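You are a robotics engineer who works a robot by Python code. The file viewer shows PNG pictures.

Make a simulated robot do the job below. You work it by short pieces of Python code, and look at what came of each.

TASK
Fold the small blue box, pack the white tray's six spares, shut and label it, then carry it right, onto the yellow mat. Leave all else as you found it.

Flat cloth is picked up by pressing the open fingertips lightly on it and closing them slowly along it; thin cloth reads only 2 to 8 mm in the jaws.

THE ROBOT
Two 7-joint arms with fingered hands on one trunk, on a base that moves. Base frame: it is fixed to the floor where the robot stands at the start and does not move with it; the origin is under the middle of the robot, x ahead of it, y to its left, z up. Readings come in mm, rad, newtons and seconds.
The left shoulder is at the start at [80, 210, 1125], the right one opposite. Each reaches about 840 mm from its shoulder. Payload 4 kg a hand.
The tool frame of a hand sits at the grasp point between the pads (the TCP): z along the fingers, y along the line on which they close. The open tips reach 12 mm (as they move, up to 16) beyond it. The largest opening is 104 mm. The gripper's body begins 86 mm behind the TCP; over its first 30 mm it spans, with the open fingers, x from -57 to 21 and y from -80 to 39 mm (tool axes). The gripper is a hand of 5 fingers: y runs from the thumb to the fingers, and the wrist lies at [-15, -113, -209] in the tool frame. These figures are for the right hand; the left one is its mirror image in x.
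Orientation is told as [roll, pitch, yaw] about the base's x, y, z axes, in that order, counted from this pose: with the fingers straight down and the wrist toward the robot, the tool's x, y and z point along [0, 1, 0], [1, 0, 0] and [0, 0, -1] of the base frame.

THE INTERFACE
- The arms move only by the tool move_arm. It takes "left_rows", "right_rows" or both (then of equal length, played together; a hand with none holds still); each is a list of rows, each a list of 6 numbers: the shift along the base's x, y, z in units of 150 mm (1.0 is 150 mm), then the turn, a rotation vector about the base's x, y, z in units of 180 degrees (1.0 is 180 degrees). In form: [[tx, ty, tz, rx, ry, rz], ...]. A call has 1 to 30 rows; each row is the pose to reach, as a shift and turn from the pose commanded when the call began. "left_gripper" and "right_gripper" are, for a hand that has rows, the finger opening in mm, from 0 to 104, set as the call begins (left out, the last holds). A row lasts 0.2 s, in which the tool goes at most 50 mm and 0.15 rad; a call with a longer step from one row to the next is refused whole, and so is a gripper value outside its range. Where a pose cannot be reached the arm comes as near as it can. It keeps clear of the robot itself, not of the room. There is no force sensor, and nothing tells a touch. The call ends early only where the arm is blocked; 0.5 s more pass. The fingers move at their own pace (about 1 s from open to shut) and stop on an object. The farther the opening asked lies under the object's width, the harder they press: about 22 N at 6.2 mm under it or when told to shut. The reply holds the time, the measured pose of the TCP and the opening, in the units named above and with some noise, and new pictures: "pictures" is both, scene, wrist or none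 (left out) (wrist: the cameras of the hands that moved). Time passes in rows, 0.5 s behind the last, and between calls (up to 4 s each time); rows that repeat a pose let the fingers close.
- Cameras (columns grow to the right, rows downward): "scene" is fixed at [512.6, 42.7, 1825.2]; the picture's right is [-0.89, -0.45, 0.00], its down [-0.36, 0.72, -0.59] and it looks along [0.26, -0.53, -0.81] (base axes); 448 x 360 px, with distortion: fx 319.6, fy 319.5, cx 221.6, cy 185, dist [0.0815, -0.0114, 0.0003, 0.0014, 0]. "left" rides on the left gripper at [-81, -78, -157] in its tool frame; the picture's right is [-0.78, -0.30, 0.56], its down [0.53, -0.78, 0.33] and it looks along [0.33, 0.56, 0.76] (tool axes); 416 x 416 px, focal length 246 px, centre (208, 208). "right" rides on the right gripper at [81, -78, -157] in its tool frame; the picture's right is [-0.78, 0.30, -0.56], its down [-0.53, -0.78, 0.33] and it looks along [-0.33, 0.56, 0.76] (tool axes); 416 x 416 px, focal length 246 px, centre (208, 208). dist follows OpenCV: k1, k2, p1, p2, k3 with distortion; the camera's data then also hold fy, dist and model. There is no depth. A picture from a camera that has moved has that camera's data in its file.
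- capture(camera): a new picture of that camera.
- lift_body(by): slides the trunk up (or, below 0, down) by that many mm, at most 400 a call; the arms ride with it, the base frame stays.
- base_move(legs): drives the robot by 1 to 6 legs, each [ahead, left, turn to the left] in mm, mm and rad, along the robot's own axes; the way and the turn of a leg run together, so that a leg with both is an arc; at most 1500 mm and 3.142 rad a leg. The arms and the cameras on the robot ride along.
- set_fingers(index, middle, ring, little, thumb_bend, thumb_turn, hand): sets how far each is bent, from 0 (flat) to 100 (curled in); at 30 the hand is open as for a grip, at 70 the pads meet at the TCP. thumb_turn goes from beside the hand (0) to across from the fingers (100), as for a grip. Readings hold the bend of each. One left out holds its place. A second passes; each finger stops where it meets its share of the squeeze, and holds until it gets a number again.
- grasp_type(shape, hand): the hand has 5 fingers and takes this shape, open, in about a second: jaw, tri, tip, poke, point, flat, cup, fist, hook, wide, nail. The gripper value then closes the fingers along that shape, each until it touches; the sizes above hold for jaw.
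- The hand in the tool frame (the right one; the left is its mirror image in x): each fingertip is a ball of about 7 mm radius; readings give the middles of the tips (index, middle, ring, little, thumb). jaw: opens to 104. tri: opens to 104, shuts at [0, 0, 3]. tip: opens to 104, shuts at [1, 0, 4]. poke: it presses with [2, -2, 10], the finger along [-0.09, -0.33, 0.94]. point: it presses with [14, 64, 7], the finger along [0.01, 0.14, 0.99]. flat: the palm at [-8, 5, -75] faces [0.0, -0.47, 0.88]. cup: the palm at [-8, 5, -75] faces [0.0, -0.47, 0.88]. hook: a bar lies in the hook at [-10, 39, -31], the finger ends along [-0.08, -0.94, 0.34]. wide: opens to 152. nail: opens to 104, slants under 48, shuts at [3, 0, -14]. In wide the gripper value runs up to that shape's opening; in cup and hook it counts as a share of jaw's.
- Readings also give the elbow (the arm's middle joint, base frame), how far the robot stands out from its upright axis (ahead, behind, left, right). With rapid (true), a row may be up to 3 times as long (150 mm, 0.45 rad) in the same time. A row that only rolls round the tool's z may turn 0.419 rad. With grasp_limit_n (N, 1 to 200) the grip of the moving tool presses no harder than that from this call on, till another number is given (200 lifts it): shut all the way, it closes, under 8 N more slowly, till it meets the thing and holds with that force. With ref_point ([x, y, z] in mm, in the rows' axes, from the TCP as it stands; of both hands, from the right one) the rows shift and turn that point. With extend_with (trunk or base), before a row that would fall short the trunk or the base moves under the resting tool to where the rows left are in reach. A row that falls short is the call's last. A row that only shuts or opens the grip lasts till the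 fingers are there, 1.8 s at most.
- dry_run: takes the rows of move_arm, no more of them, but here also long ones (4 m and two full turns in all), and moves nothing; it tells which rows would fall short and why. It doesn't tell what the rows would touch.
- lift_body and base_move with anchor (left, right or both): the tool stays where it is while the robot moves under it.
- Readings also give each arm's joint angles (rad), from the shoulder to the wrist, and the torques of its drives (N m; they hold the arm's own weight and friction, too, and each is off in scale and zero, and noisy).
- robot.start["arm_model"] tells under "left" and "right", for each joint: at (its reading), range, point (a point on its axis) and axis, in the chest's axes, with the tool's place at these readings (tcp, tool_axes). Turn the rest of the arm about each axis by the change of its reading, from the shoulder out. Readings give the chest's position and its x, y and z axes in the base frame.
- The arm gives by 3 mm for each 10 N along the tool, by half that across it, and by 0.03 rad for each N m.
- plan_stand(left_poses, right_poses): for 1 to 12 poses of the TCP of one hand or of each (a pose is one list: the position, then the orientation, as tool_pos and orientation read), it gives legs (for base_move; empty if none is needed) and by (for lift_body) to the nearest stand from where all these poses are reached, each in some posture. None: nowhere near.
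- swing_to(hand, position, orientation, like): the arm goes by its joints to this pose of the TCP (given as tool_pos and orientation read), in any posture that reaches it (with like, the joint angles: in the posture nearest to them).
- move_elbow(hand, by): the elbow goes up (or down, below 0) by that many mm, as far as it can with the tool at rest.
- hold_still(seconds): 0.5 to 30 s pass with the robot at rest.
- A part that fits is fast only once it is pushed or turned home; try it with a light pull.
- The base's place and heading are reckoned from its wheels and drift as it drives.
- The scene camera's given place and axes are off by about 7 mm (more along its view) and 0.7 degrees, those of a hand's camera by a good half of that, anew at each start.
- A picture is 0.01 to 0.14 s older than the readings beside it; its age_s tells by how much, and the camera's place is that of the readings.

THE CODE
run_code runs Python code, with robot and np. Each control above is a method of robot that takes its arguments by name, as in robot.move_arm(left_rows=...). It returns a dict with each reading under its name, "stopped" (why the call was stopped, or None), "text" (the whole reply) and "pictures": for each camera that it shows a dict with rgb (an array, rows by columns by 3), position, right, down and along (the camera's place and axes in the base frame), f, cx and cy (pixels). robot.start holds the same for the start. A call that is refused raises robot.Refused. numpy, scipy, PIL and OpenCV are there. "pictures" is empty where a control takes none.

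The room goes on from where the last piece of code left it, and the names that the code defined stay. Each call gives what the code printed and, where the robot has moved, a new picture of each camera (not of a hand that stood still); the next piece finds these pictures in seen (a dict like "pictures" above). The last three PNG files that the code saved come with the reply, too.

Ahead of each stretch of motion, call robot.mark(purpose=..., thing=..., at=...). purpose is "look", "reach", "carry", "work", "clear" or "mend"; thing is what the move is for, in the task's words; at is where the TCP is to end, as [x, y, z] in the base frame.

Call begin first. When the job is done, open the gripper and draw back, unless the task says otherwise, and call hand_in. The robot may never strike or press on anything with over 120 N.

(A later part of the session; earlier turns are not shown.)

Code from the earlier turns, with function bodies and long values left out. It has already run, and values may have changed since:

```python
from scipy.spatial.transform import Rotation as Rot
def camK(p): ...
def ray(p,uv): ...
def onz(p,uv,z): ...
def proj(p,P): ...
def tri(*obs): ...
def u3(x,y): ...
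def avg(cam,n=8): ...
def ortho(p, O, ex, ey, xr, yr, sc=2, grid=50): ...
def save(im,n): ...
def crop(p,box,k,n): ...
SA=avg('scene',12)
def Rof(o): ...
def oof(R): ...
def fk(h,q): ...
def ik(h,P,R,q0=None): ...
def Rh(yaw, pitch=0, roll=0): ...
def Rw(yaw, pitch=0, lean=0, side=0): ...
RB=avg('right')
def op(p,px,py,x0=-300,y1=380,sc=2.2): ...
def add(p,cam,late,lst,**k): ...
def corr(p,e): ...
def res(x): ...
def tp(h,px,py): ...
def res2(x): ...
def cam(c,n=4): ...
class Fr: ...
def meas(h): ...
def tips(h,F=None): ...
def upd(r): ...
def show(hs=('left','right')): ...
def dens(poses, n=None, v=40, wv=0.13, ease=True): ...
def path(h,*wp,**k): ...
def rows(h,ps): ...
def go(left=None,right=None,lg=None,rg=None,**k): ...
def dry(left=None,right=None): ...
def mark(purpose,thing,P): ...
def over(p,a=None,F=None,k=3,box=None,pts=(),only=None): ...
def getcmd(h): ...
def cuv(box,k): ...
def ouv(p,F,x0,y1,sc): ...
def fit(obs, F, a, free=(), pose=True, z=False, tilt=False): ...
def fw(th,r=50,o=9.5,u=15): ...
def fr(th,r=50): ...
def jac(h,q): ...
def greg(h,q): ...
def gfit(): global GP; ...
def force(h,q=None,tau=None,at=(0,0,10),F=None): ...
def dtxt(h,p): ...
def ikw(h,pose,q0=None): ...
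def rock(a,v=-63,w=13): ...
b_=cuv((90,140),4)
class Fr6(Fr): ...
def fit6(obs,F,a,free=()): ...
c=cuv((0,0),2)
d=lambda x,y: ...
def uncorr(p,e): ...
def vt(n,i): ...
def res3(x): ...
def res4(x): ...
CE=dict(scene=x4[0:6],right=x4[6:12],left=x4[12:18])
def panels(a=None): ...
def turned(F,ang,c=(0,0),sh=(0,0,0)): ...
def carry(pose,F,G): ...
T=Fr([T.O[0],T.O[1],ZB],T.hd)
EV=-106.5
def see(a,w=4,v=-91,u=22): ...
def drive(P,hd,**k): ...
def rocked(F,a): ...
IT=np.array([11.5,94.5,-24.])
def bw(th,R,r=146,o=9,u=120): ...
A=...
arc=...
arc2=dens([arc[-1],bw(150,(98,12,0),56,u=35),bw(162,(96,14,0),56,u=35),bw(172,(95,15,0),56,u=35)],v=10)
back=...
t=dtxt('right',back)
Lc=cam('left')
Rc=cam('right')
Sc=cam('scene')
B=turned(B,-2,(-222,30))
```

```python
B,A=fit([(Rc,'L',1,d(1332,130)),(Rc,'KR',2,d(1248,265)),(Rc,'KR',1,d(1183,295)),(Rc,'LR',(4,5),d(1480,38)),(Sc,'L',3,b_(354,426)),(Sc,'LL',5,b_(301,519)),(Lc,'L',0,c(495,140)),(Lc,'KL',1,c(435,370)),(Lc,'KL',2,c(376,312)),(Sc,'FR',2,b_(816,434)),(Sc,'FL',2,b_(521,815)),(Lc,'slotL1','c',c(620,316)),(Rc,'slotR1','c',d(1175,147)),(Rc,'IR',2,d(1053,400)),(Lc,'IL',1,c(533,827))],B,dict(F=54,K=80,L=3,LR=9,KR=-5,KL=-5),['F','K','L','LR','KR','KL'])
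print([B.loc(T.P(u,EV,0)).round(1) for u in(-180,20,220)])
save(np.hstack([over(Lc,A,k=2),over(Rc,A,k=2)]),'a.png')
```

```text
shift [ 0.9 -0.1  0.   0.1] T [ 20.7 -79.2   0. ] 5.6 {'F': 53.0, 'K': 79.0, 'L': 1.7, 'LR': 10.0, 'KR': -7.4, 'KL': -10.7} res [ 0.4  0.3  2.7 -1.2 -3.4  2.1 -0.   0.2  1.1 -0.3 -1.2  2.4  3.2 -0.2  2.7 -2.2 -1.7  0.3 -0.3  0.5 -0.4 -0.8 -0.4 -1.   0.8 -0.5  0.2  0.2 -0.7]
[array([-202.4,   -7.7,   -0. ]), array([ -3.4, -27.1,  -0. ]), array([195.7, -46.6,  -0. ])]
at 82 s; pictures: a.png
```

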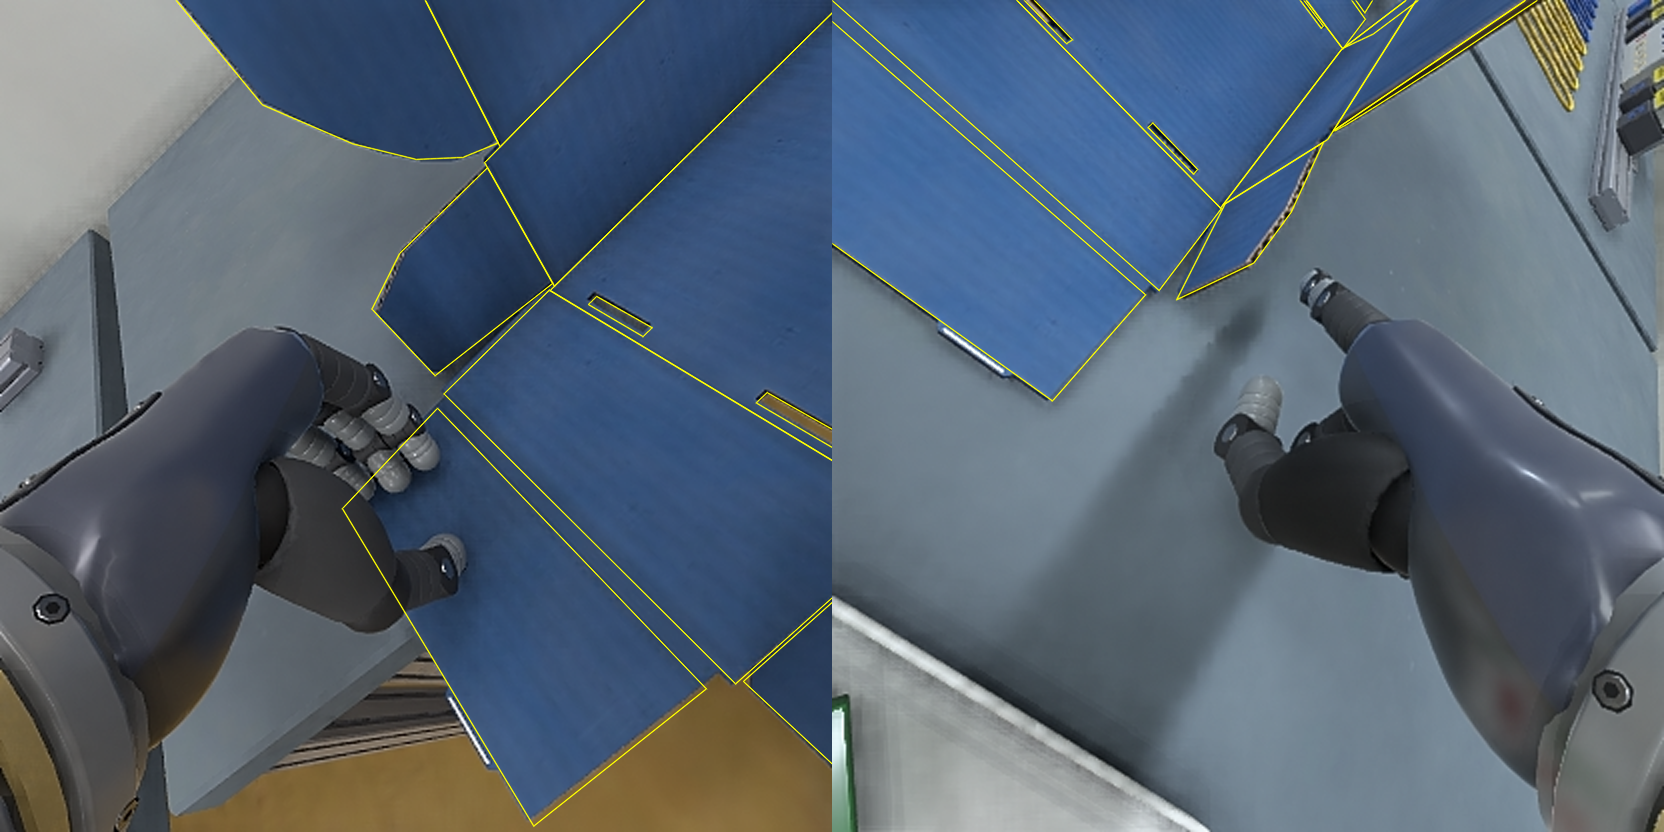

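```python
def fw(th,R,r=54,o=9,u=25):
    t=np.radians(th);return B.pose((u,-74.2-r*np.cos(t)-o*np.sin(t),r*np.sin(t)-o*np.cos(t)),R,IT)
RF=(48,8,0)
app=path('right',B.pose((207,92,70),(84,4,2),IT),B.pose((170,-40,85),(66,6,0),IT),B.pose((85,-140,75),(53,7,0),IT),B.pose((35,-132,40),RF,IT),v=[30,42,42,30])
arc=dens([app[-1]]+[fw(t,RF) for t in(65,85,105,125,140,149)],v=[18,18,18,18,14,8])
t=dtxt('right',app+arc);print(t,len(app),len(arc));assert 'every' in t
mark('work','small blue box',arc[-1][0])
go(right=app+arc);show();print(force('right',at=IT))
Lc=cam('left');Rc=cam('right');Sc=cam('scene')
A.update(F=143)
save(np.hstack([over(Lc,A,k=2),over(Rc,A,k=2)]),'a.png');save(over(Sc,A,k=4,box=(90,140,330,360)),'b.png')
```

```text
every row is in reach 13 7
t 86.9 stopped None
left tcp [-224.    30.1   12.1] err [-1.1 -0.3 16.1] rot [ 1.1 -0.9  0.6] gap 33.1 bend [61.0, 59.0, 58.0, 58.0, 57.0, 100.0]
  tips [[-212.4, 47.0, 10.3], [-227.9, 55.5, 8.9], [-242.8, 61.1, 10.7], [-257.3, 67.1, 20.8], [-228.4, 10.8, 10.5]]
  q [0.161, 0.26, 0.173, 1.689, 0.45, -1.442, -0.592] tau [-0.82, -2.37, -1.2, -2.99, -1.18, -0.8, -0.24]
right tcp [104.6 -89.7  27.5] err [-0.1 -0.9  2.6] rot [ 0.9 -0.8  0.3] gap 49.8 bend [1.0, 100.0, 100.0, 99.0, 99.0, 87.0]
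  tips [[24.9, -34.9, 39.0], [112.0, -83.0, 84.8], [122.4, -72.1, 91.8], [131.1, -62.6, 94.0], [66.7, -81.0, 50.8]]
  q [1.154, 0.606, -1.695, 2.068, 0.644, -1.384, 0.009] tau [0.42, 4.22, 1.31, 1.07, -0.58, 0.2, 0.1]
[-1.3  3.3 -7. ]
at 87 s; pictures: scene, right, a.png, b.png
```

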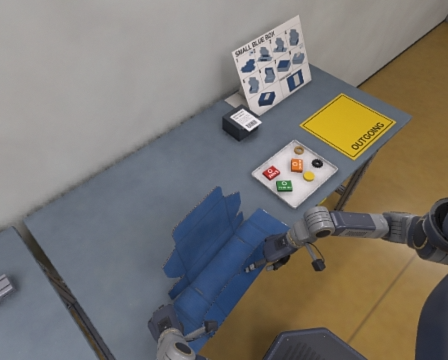

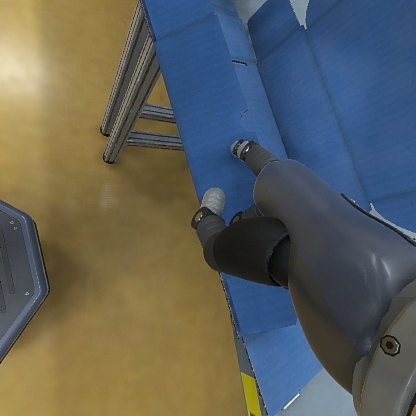

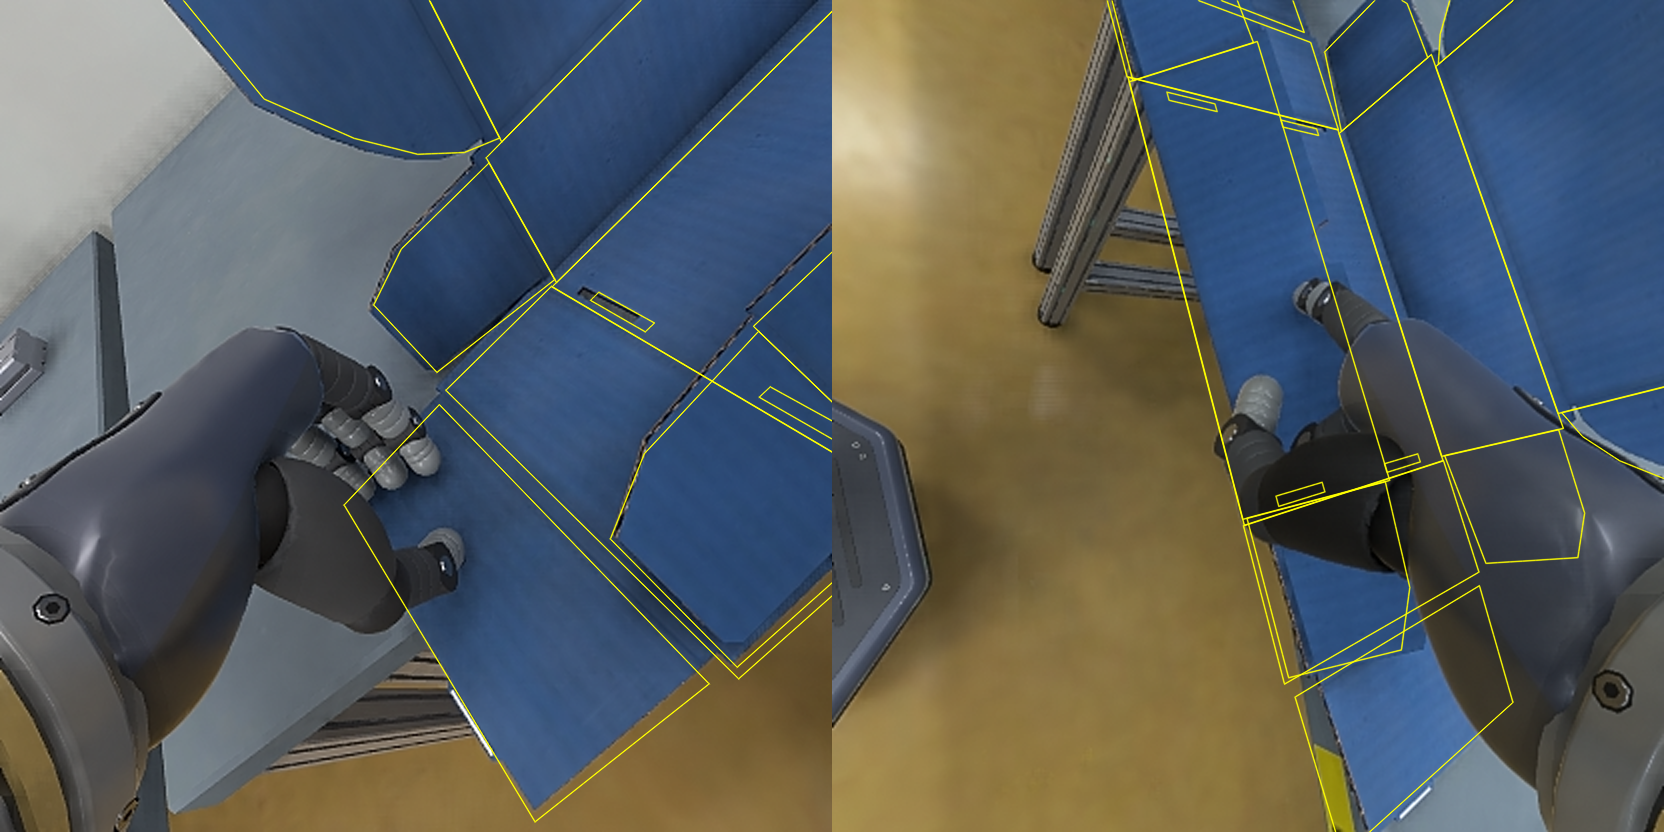

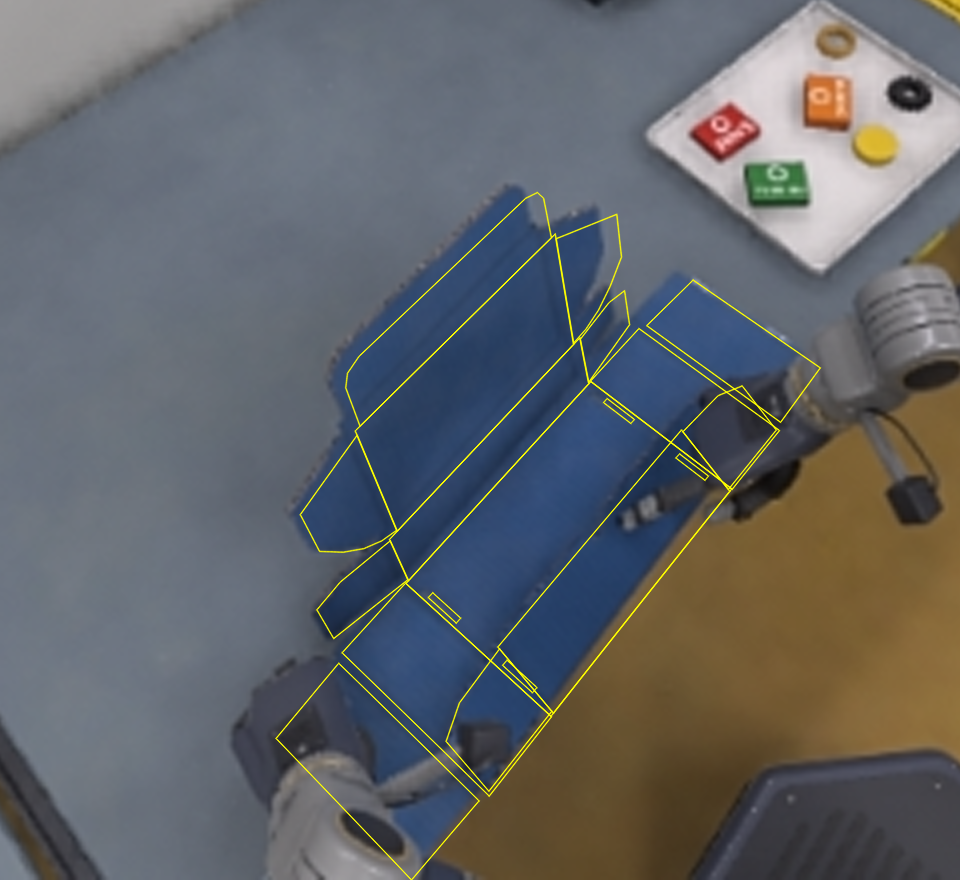

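```python
B,A=fit([(Lc,'slotL1','c',c(611,305)),(Lc,'IL',1,c(538,808)),(Lc,'FL',2,c(614,540)),(Lc,'FL',3,c(643,443)),(Lc,'F',(2,3),c(800,255)),(Rc,'F',(2,3),d(1305,170)),(Rc,'K',(0,1),d(1385,250)),(Sc,'IR',2,b_(679,271)),(Sc,'IL',2,b_(276,737)),(Lc,'L',0,c(483,143)),(Sc,'L',3,b_(343,421))],B,A,['F','K'])
print(tips('right')[0])
```

```text
shift [ 0.2  8.6 -0.   1.6] T [ 20.1 -70.6   0. ] 7.2 {'F': 136.8, 'K': 77.0} res [-1.   0.7 -0.5  1.8 -1.5 -3.9  1.1  0.6  2.5 -1.8 -0.5 -0.4  0.1 -0.8  0.4  0.9 -0.2 -1.2  0.5]
[ 23.48 -44.18  38.98]
at 87 s; pictures: none, as the robot has not moved
```

```python
go(right=path('right',B.pose((24,-39,31),RF,IT),B.pose((24,-37,27),RF,IT),v=5));show(['right']);print(force('right',at=IT))
back=path('right',fw(125,RF),fw(100,RF,u=35),fw(72,(50,9,0),48,12,u=70),B.pose((150,-108,27),(50,10,0),IT),v=[16,22,26,30])
t=dtxt('right',back);print(t,len(back));assert 'every' in t
mark('reach','small blue box',back[-1][0])
go(right=back);show()
Lc=cam('left');Rc=cam('right');Sc=cam('scene')
A.update(F=78)
save(np.hstack([over(Lc,A,k=2),over(Rc,A,k=2)]),'a.png');save(over(Sc,A,k=4,box=(90,140,330,360)),'b.png')
```

```text
t 88.0 stopped None
right tcp [103.4 -93.8  19.4] err [-0.3 -0.5  3. ] rot [ 1.  -1.4  0.4] gap 52.2 bend [0.0, 100.0, 100.0, 99.0, 99.0, 87.0]
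  tips [[21.5, -35.1, 34.2], [111.0, -87.7, 76.7], [121.5, -76.9, 83.8], [130.2, -67.3, 86.0], [65.6, -85.4, 43.0]]
  q [1.155, 0.613, -1.693, 2.028, 0.67, -1.342, -0.049] tau [0.02, 4.31, 1.34, 0.7, -0.52, -0.07, 0.14]
[-1.1  3.1 -8. ]
every row is in reach 8
t 91.0 stopped None
left tcp [-223.3   28.3   12.4] err [-0.9  0.3 16.4] rot [ 1.1 -0.9  0.6] gap 31.3 bend [61.0, 59.0, 58.0, 58.0, 59.0, 100.0]
  tips [[-211.1, 44.9, 10.6], [-226.8, 51.3, 10.0], [-241.1, 59.8, 11.0], [-255.4, 66.3, 21.1], [-228.4, 10.4, 9.8]]
  q [0.161, 0.26, 0.173, 1.691, 0.45, -1.443, -0.59] tau [-0.97, -2.44, -1.04, -3.42, -1.23, -0.8, -0.29]
right tcp [ 231.1 -162.6   18.2] err [-0.8 -0.9 -1.6] rot [0.3 0.  0.1] gap 50.3 bend [0.0, 100.0, 100.0, 99.0, 99.0, 87.0]
  tips [[147.8, -108.2, 24.9], [235.9, -153.8, 75.5], [245.7, -142.4, 82.6], [254.0, -132.5, 84.7], [192.0, -154.3, 39.7]]
  q [1.723, 1.044, -2.009, 2.183, 1.04, -1.11, -0.309] tau [-0.1, 6.27, 3.81, 1.97, 0.23, 0.59, 0.09]
at 91 s; pictures: scene, right, a.png, b.png
```

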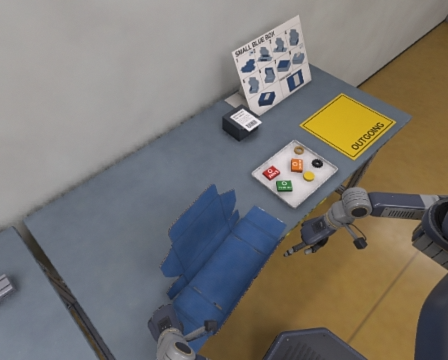

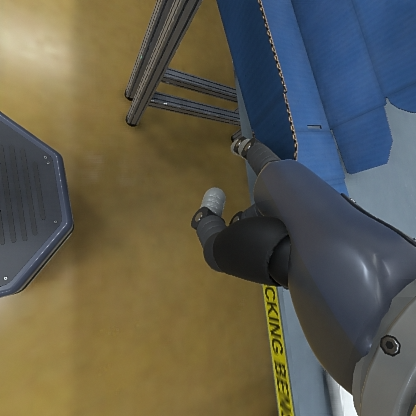

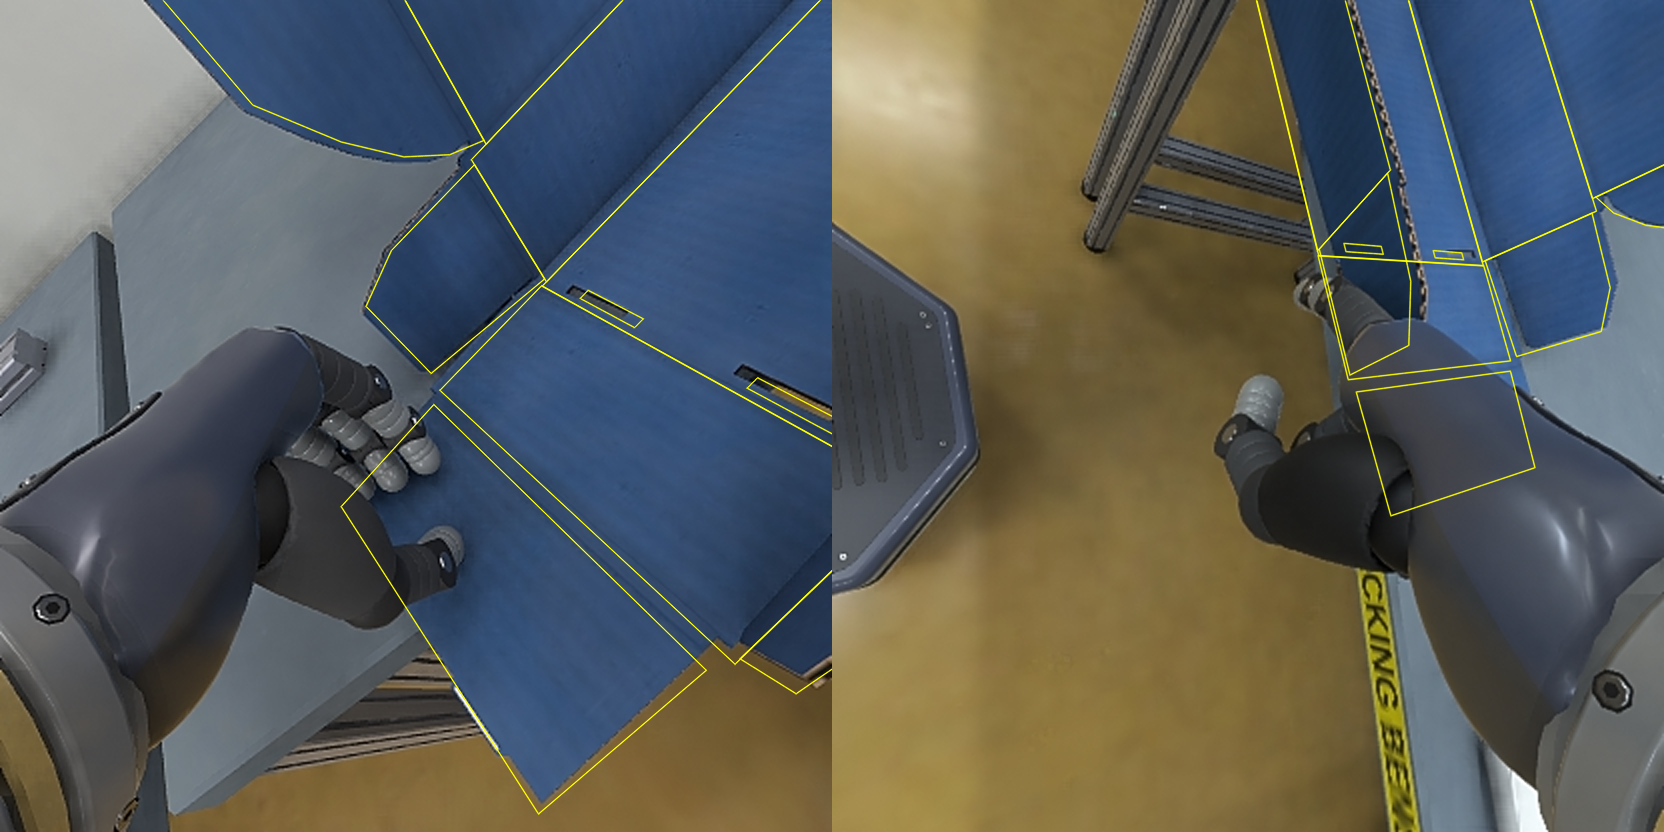

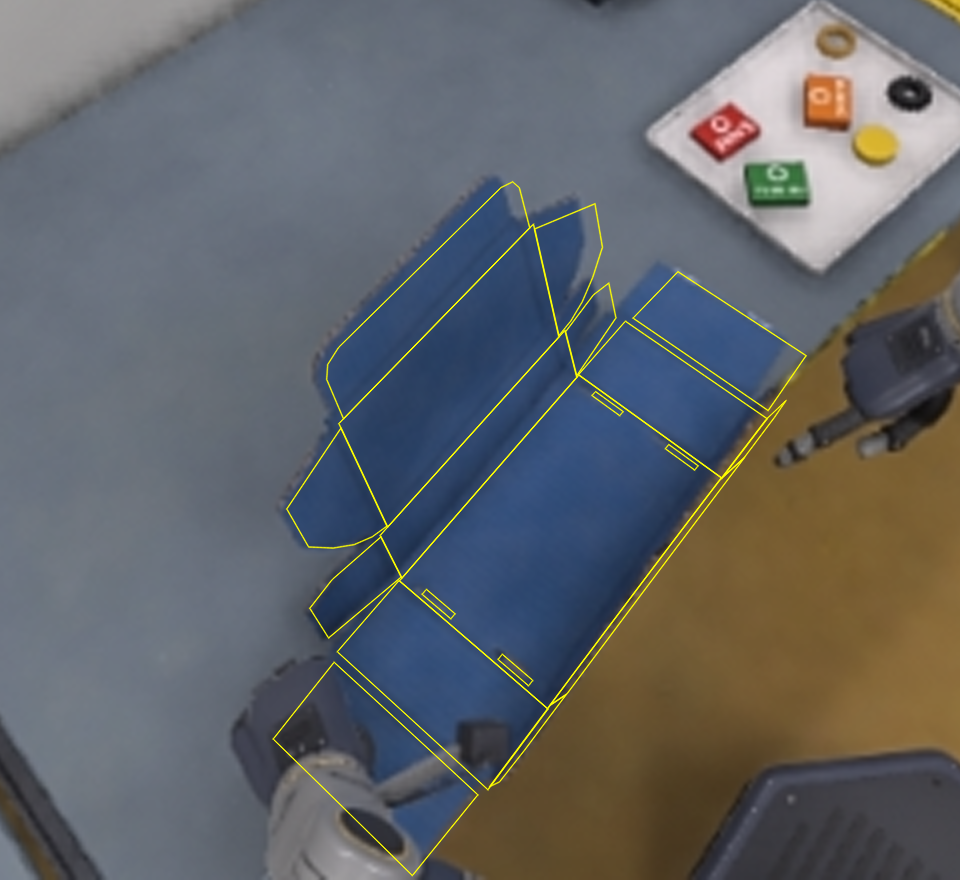

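```python
B,A=fit([(Lc,'slotL1','c',c(599,303)),(Lc,'IL',1,c(543,801)),(Lc,'SL',1,c(738,648)),(Rc,'F',(2,3),d(1385,110)),(Rc,'F',(2,3),d(1356,10)),(Rc,'FR',(3,4),d(1420,250)),(Rc,'K',(0,1),d(1440,60)),(Rc,'L',1,d(1606,197)),(Sc,'IR',2,b_(661,262)),(Sc,'IR',1,b_(789,341)),(Sc,'IL',2,b_(274,737)),(Lc,'L',0,c(471,142)),(Sc,'L',3,b_(332,414)),(Rc,'KR',1,d(1527,347))],B,A,['F','K','KR'])
print([B.loc(T.P(u,EV,0)).round(1) for u in(-180,20,170,220)])
save(np.hstack([over(Lc,A,k=2),over(Rc,A,k=2)]),'a.png')
```

```text
shift [1.3 9.1 0.  1.9] T [ 20.2 -61.4   0. ] 9.1 {'F': 75.1, 'K': 75.8, 'KR': -17.2} res [ 0.6 -0.3  1.2  1.  -1.8 -1.4 -0.1 -0.1  0.2 -2.9 -2.3  0.6  0.1 -0.   0.4  0.1 -0.7  0.5  0.6  1.1 -1.7  1.   1.8  1.1]
[array([-204.8,  -12.8,   -0. ]), array([ -7.3, -44.5,  -0. ]), array([140.8, -68.2,  -0. ]), array([190.1, -76.1,  -0. ])]
at 91 s; pictures: a.png
```

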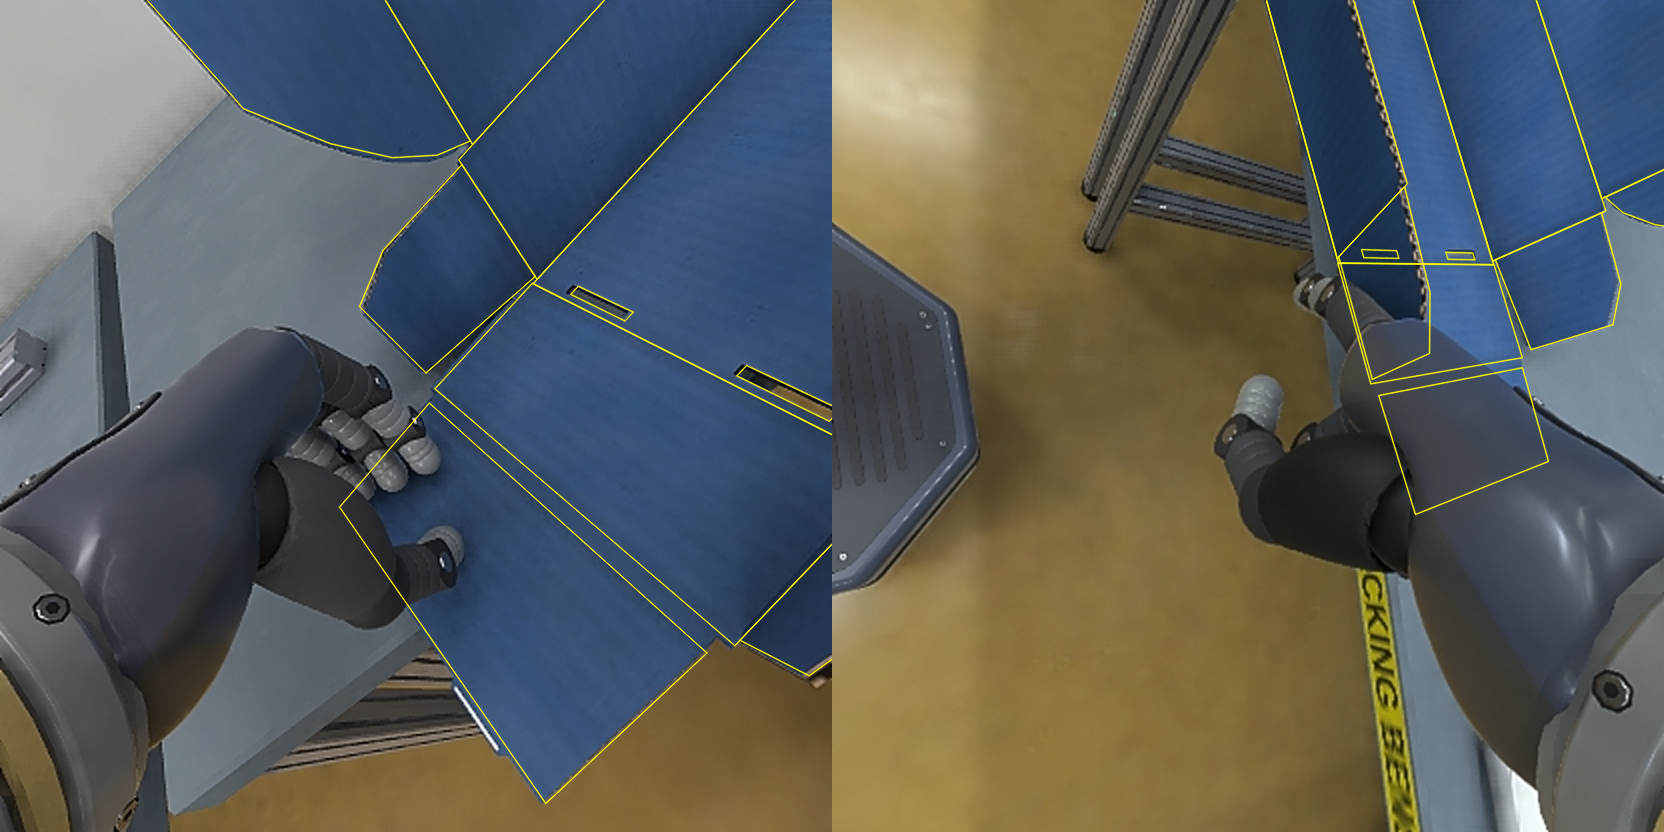

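```python
FLAT=panels()
def ppt(n,a,xy,off=9):
    X=FLAT[n];Y=panels(a)[n];Rm=Rot.align_vectors(Y-Y.mean(0),X-X.mean(0))[0].as_matrix()
    return Y.mean(0)+Rm@(np.array([xy[0],xy[1],-off])-X.mean(0))
def ear(n,ph,R,g=1,h=24,dd=50,tip=None):
    a={**A,n:ph,n[0]:A[n[0]]+3}
    return B.pose(ppt(n,a,(g*(112.6+dd),(74.2+h)*(1 if n[0]=='K' else -1))),R,IT if tip is None else tip)
fe=[ear('FR',0,(50,10,0)),ear('FR',35,(54,10,0)),ear('FR',70,(62,10,0)),ear('FR',105,(70,10,0)),ear('FR',138,(74,10,0))]
out=[ear('FR',95,(74,10,0)),B.pose((175,-15,36),(78,10,0),IT),B.pose((212,50,30),(88,9,2),IT),B.pose((208,105,26),(94,8,3),IT)]
be=[B.pose((172,110,24),(96,8,3),IT),ear('KR',0,(96,8,3),h=22),ear('KR',35,(94,9,2),h=22),ear('KR',70,(90,10,0),h=22),ear('KR',105,(84,10,0),h=22),ear('KR',138,(80,10,0),h=22)]
out2=[ear('KR',100,(80,10,0),h=22),B.pose((190,5,36),(76,10,0),IT)]
print([B.loc(p[0]+p[1]@IT).round(0).tolist() for p in fe+be])
p1=path('right',*fe,v=[22,22,22,22,16]);p2=dens([fe[-1]]+out+be,v=[24,34,36,30,26,24,22,22,22,16]);p3=dens([be[-1]]+out2,v=[24,34])
for p in(p1,p1+p2,p1+p2+p3): print(len(p),dtxt('right',p))
```

```text
[[163.0, -88.0, 22.0], [159.0, -58.0, 28.0], [138.0, -36.0, 32.0], [108.0, -30.0, 34.0], [81.0, -40.0, 32.0], [172.0, 110.0, 24.0], [163.0, 87.0, 20.0], [159.0, 58.0, 26.0], [138.0, 35.0, 30.0], [108.0, 29.0, 31.0], [81.0, 39.0, 29.0]]
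9 every row is in reach
26 every row is in reach
30 every row is in reach
at 91 s; pictures: scene
```

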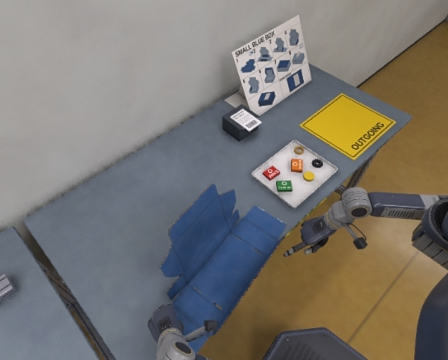

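```python
mark('work','small blue box',p1[-1][0])
go(right=p1);show(['right']);Ra=cam('right',2)
mark('work','small blue box',p2[-1][0])
go(right=p2);show(['right']);Rb=cam('right',2)
mark('clear','small blue box',p3[-1][0])
go(right=p3);show()
save(np.hstack([over(Ra,{**A,'FR':138},k=2),over(Rb,{**A,'FR':75,'KR':138},k=2)]),'a.png')
Lc=cam('left');Rc=cam('right');Sc=cam('scene')
A.update(FR=75,KR=75)
save(np.hstack([over(Lc,A,k=2),over(Rc,A,k=2)]),'b.png');save(over(Sc,A,k=4,box=(90,140,330,360)),'c.png')
```

```text
t 93.3 stopped None
right tcp [179.  -56.8  23.1] err [ 1.  -1.2 -1.4] rot [-0.   0.5 -0.3] gap 53.4 bend [0.0, 100.0, 100.0, 99.0, 99.0, 87.0]
  tips [[77.7, -38.1, 32.8], [179.6, -46.5, 80.3], [183.9, -32.1, 87.4], [187.6, -19.7, 89.5], [139.8, -64.7, 44.4]]
  q [1.049, 1.101, -1.655, 1.709, 1.386, -1.192, -0.681] tau [0.44, 9.57, 5.48, 1.34, 0.77, 0.53, 0.02]
t 97.7 stopped None
right tcp [178.   32.8  20.4] err [-1.2 -0.7 -1.7] rot [-0.1  0.2 -0. ] gap 49.7 bend [0.0, 100.0, 100.0, 99.0, 99.0, 87.0]
  tips [[77.7, 34.0, 27.3], [177.4, 42.8, 77.7], [180.2, 57.6, 84.8], [182.4, 70.3, 87.0], [139.9, 20.5, 41.6]]
  q [0.757, 1.173, -1.536, 1.285, 1.562, -1.211, -0.967] tau [0.33, 13.04, 6.35, 1.0, 0.83, 0.42, 0.08]
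t 99.3 stopped None
left tcp [-224.6   27.7   12.8] err [-1.6  1.2 16.8] rot [ 1.2 -0.7  0.5] gap 31.4 bend [58.0, 60.0, 58.0, 58.0, 59.0, 100.0]
  tips [[-211.0, 45.8, 10.6], [-227.3, 50.7, 10.3], [-241.3, 59.7, 11.3], [-255.4, 66.8, 21.4], [-230.6, 9.4, 10.4]]
  q [0.161, 0.264, 0.173, 1.689, 0.449, -1.449, -0.588] tau [-0.48, -2.68, -0.89, -3.38, -1.56, -0.79, -0.34]
right tcp [285.2  -9.4  28.6] err [-1.9 -2.  -0.2] rot [ 0.1  0.  -0.2] gap 51.6 bend [0.0, 100.0, 100.0, 99.0, 99.0, 87.0]
  tips [[184.4, 3.1, 37.5], [285.6, 0.5, 85.9], [289.5, 15.0, 93.0], [292.7, 27.5, 95.3], [246.4, -18.9, 50.0]]
  q [1.094, 1.182, -1.562, 1.4, 1.604, -1.285, -1.105] tau [-0.36, 13.3, 5.95, 0.76, 0.85, 0.21, 0.15]
at 99 s; pictures: scene, right, a.png, b.png, c.png
```

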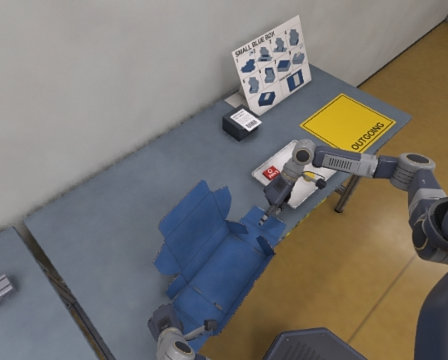

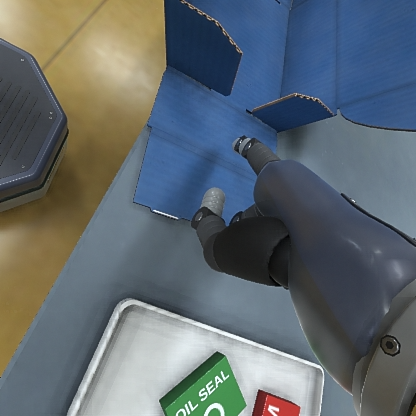

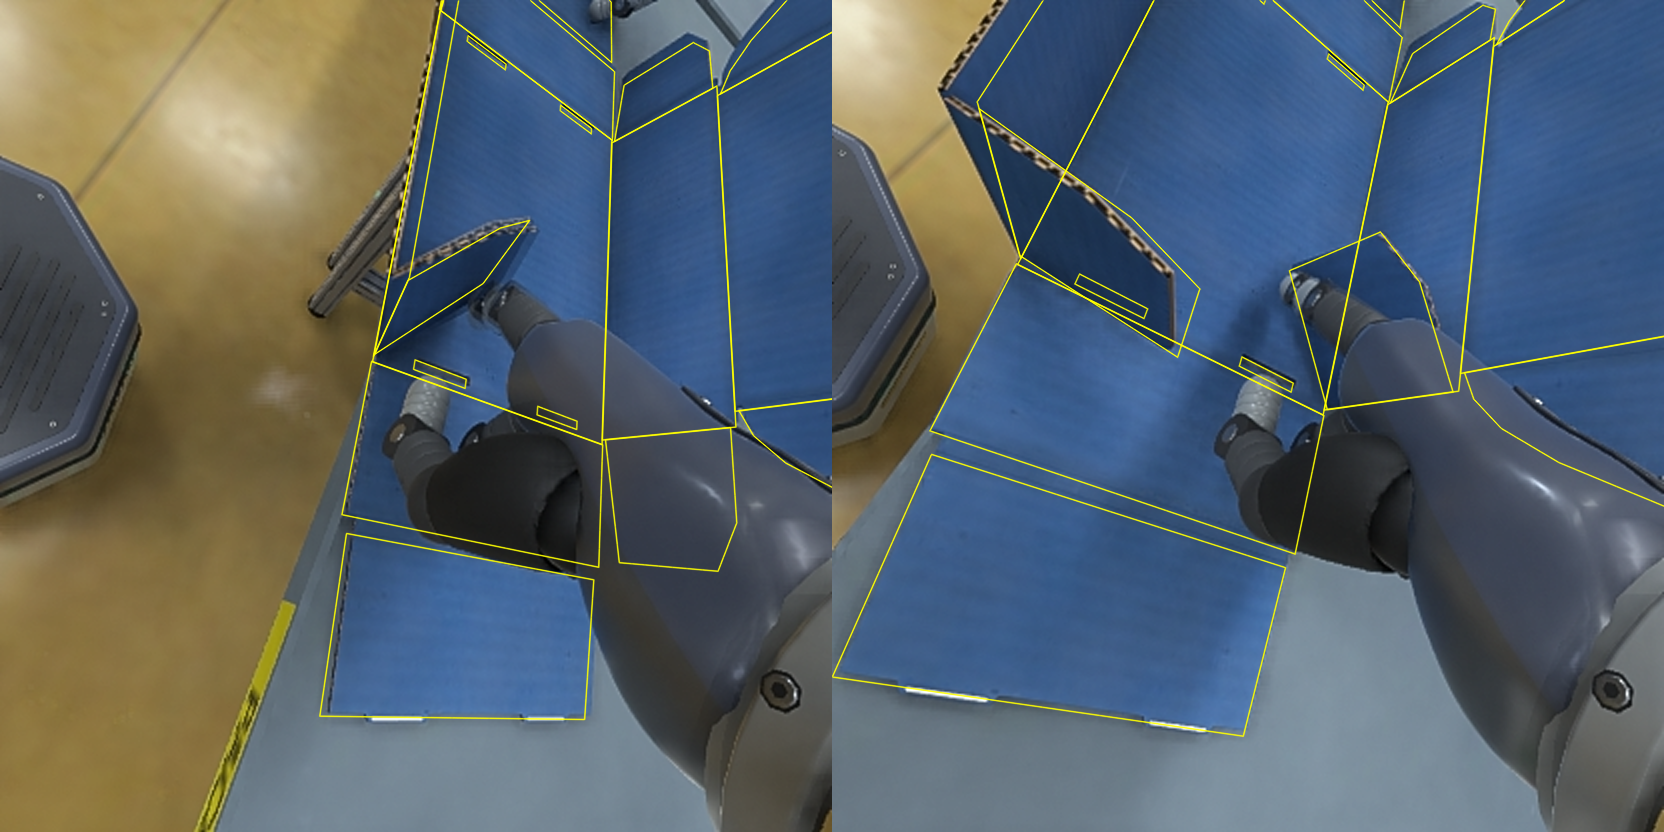

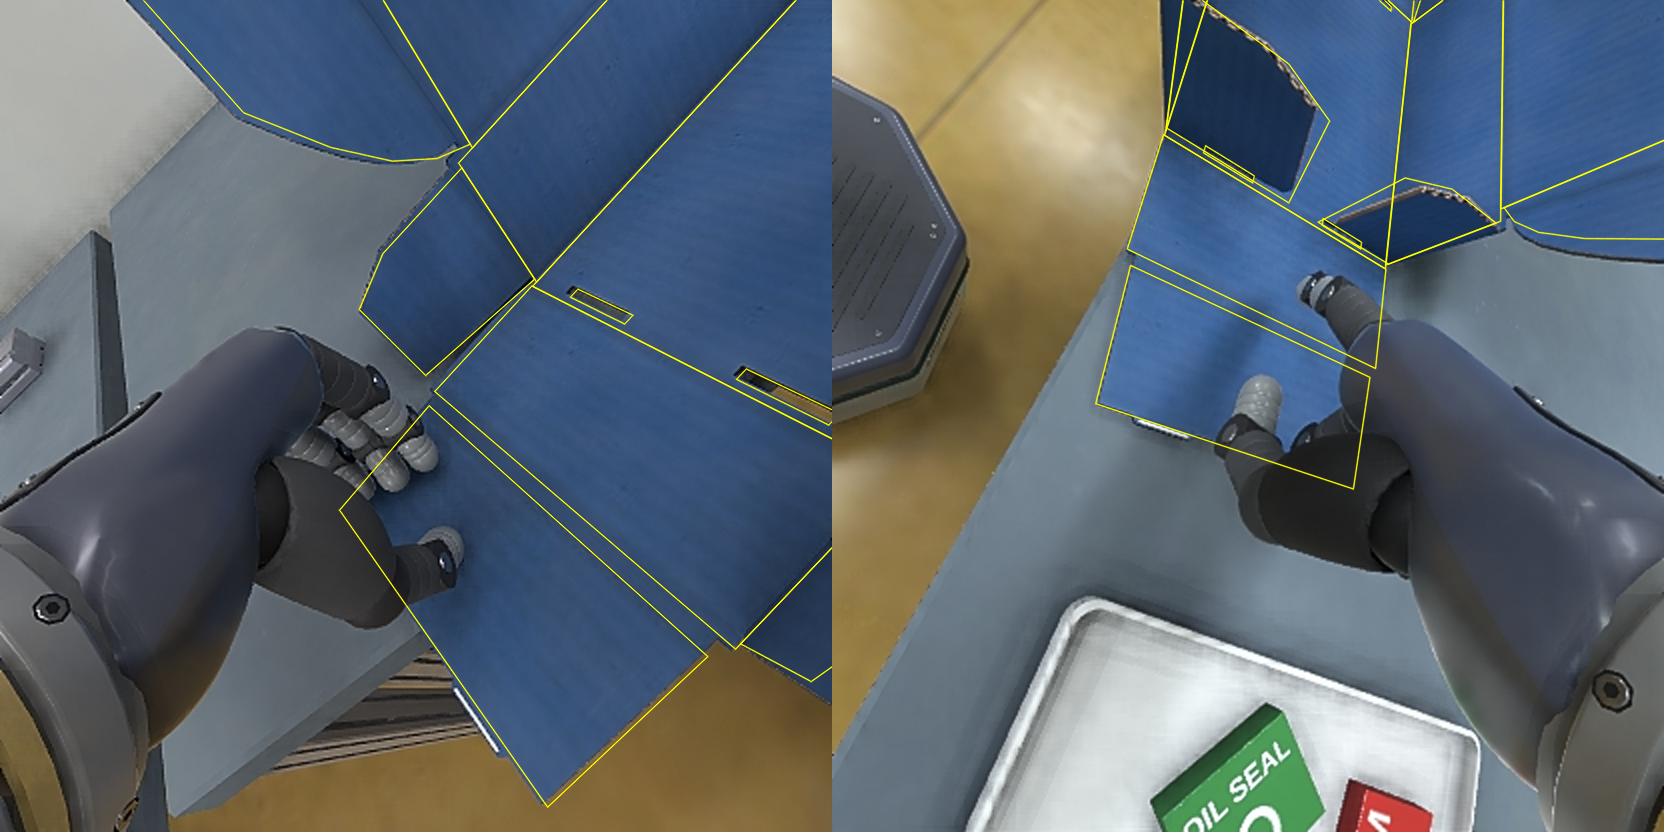

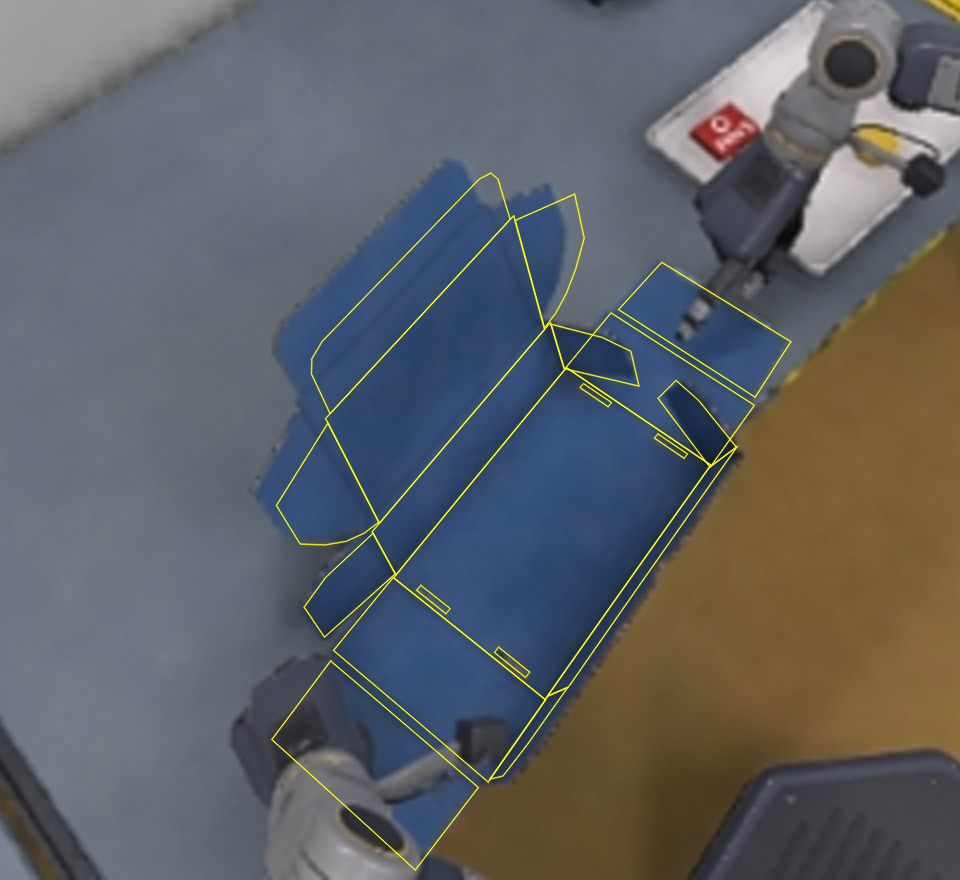

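```python
B,A=fit([(Lc,'slotL1','c',c(599,303)),(Lc,'IL',1,c(545,801)),(Rc,'FR',2,d(1317,106)),(Rc,'FR',1,d(1287,193)),(Rc,'FR',(3,4),d(1230,20)),(Rc,'F',(1,2),d(1161,5)),(Rc,'KR',2,d(1423,186)),(Rc,'KR',4,d(1503,226)),(Rc,'KR',1,d(1332,224)),(Rc,'L',1,d(1512,224)),(Sc,'IR',2,b_(661,262)),(Sc,'IR',1,b_(791,341)),(Rc,'IR',1,d(1096,404)),(Lc,'L',0,c(457,145)),(Sc,'L',3,b_(297,402)),(Sc,'FL',2,b_(511,782))],B,A,['F','K','L','KR','FR'])
save(np.hstack([over(Lc,A,k=2),over(Rc,A,k=2)]),'a.png')
```

```text
shift [ 0.2  1.1  0.  -0.1] T [ 20.3 -60.3   0. ] 9.0 {'F': 67.0, 'K': 69.8, 'L': -0.2, 'KR': 72.6, 'FR': 70.8} res [-0.6  0.3 -0.7  0.  -0.3 -1.2  1.5  1.9  0.7 -0.6  1.9  0.2 -1.   3.  -0.7 -0.3 -3.2 -2.8 -0.  -0.2 -0.3 -0.1  0.4  0.   2.6  1.2  0.2 -0.4 -0.5 -0.1]
at 99 s; pictures: a.png
```

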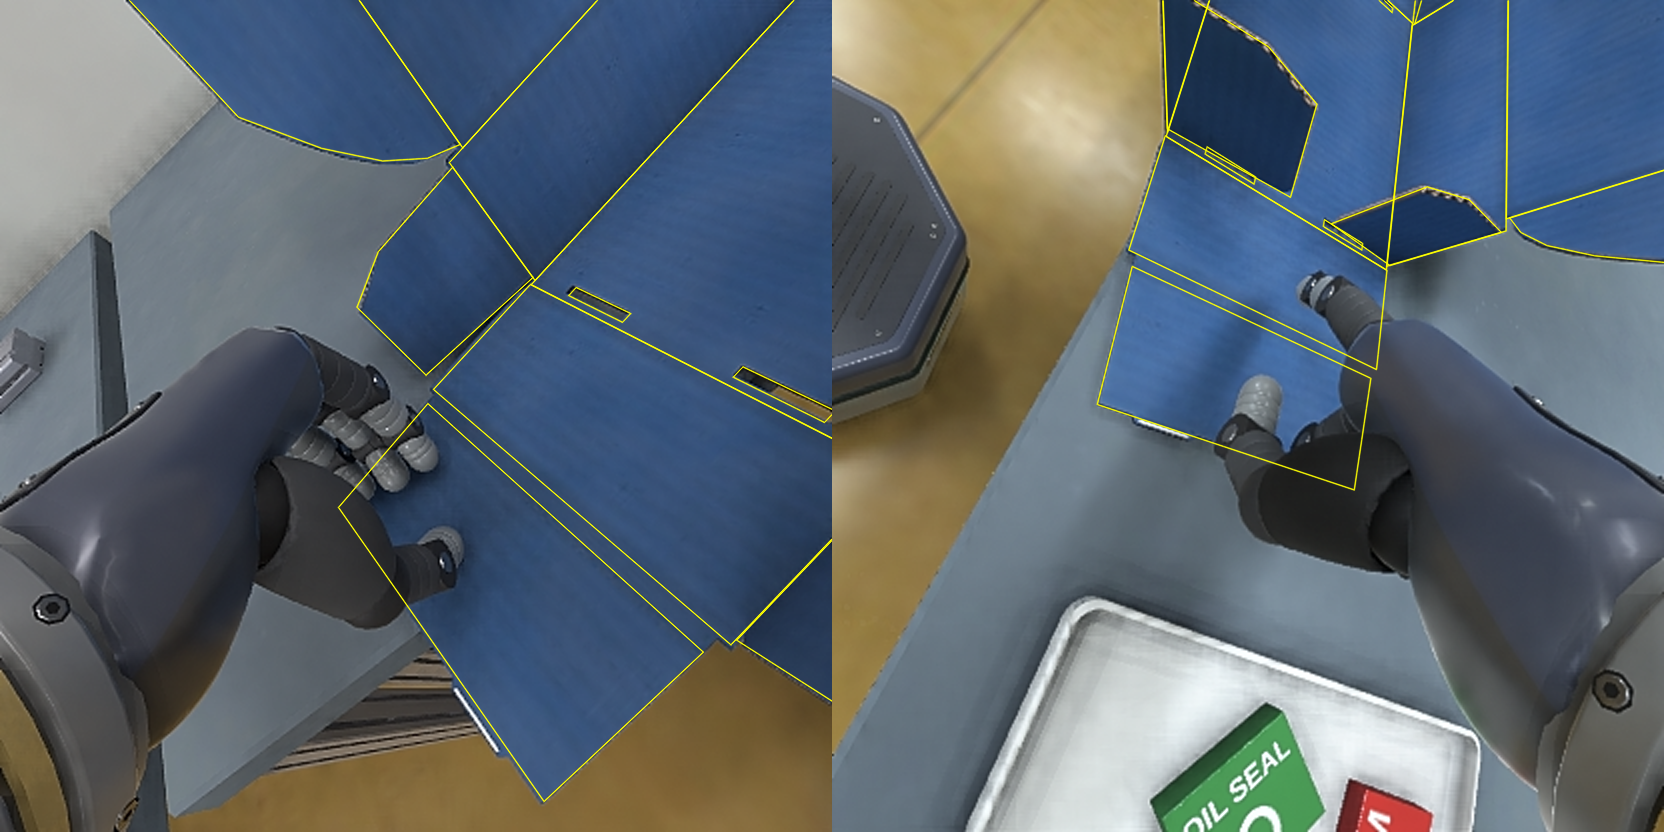

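```python
S0c=corr(SA,CE['scene']);R1c=corr(RB,CE['right'])
crop(S0c,(240,130,350,220),9,'a.png');crop(R1c,(90,150,260,320),6,'b.png');crop(Rc,(60,270,360,416),4,'c.png')
```

```text
at 99 s; pictures: a.png, b.png, c.png
```

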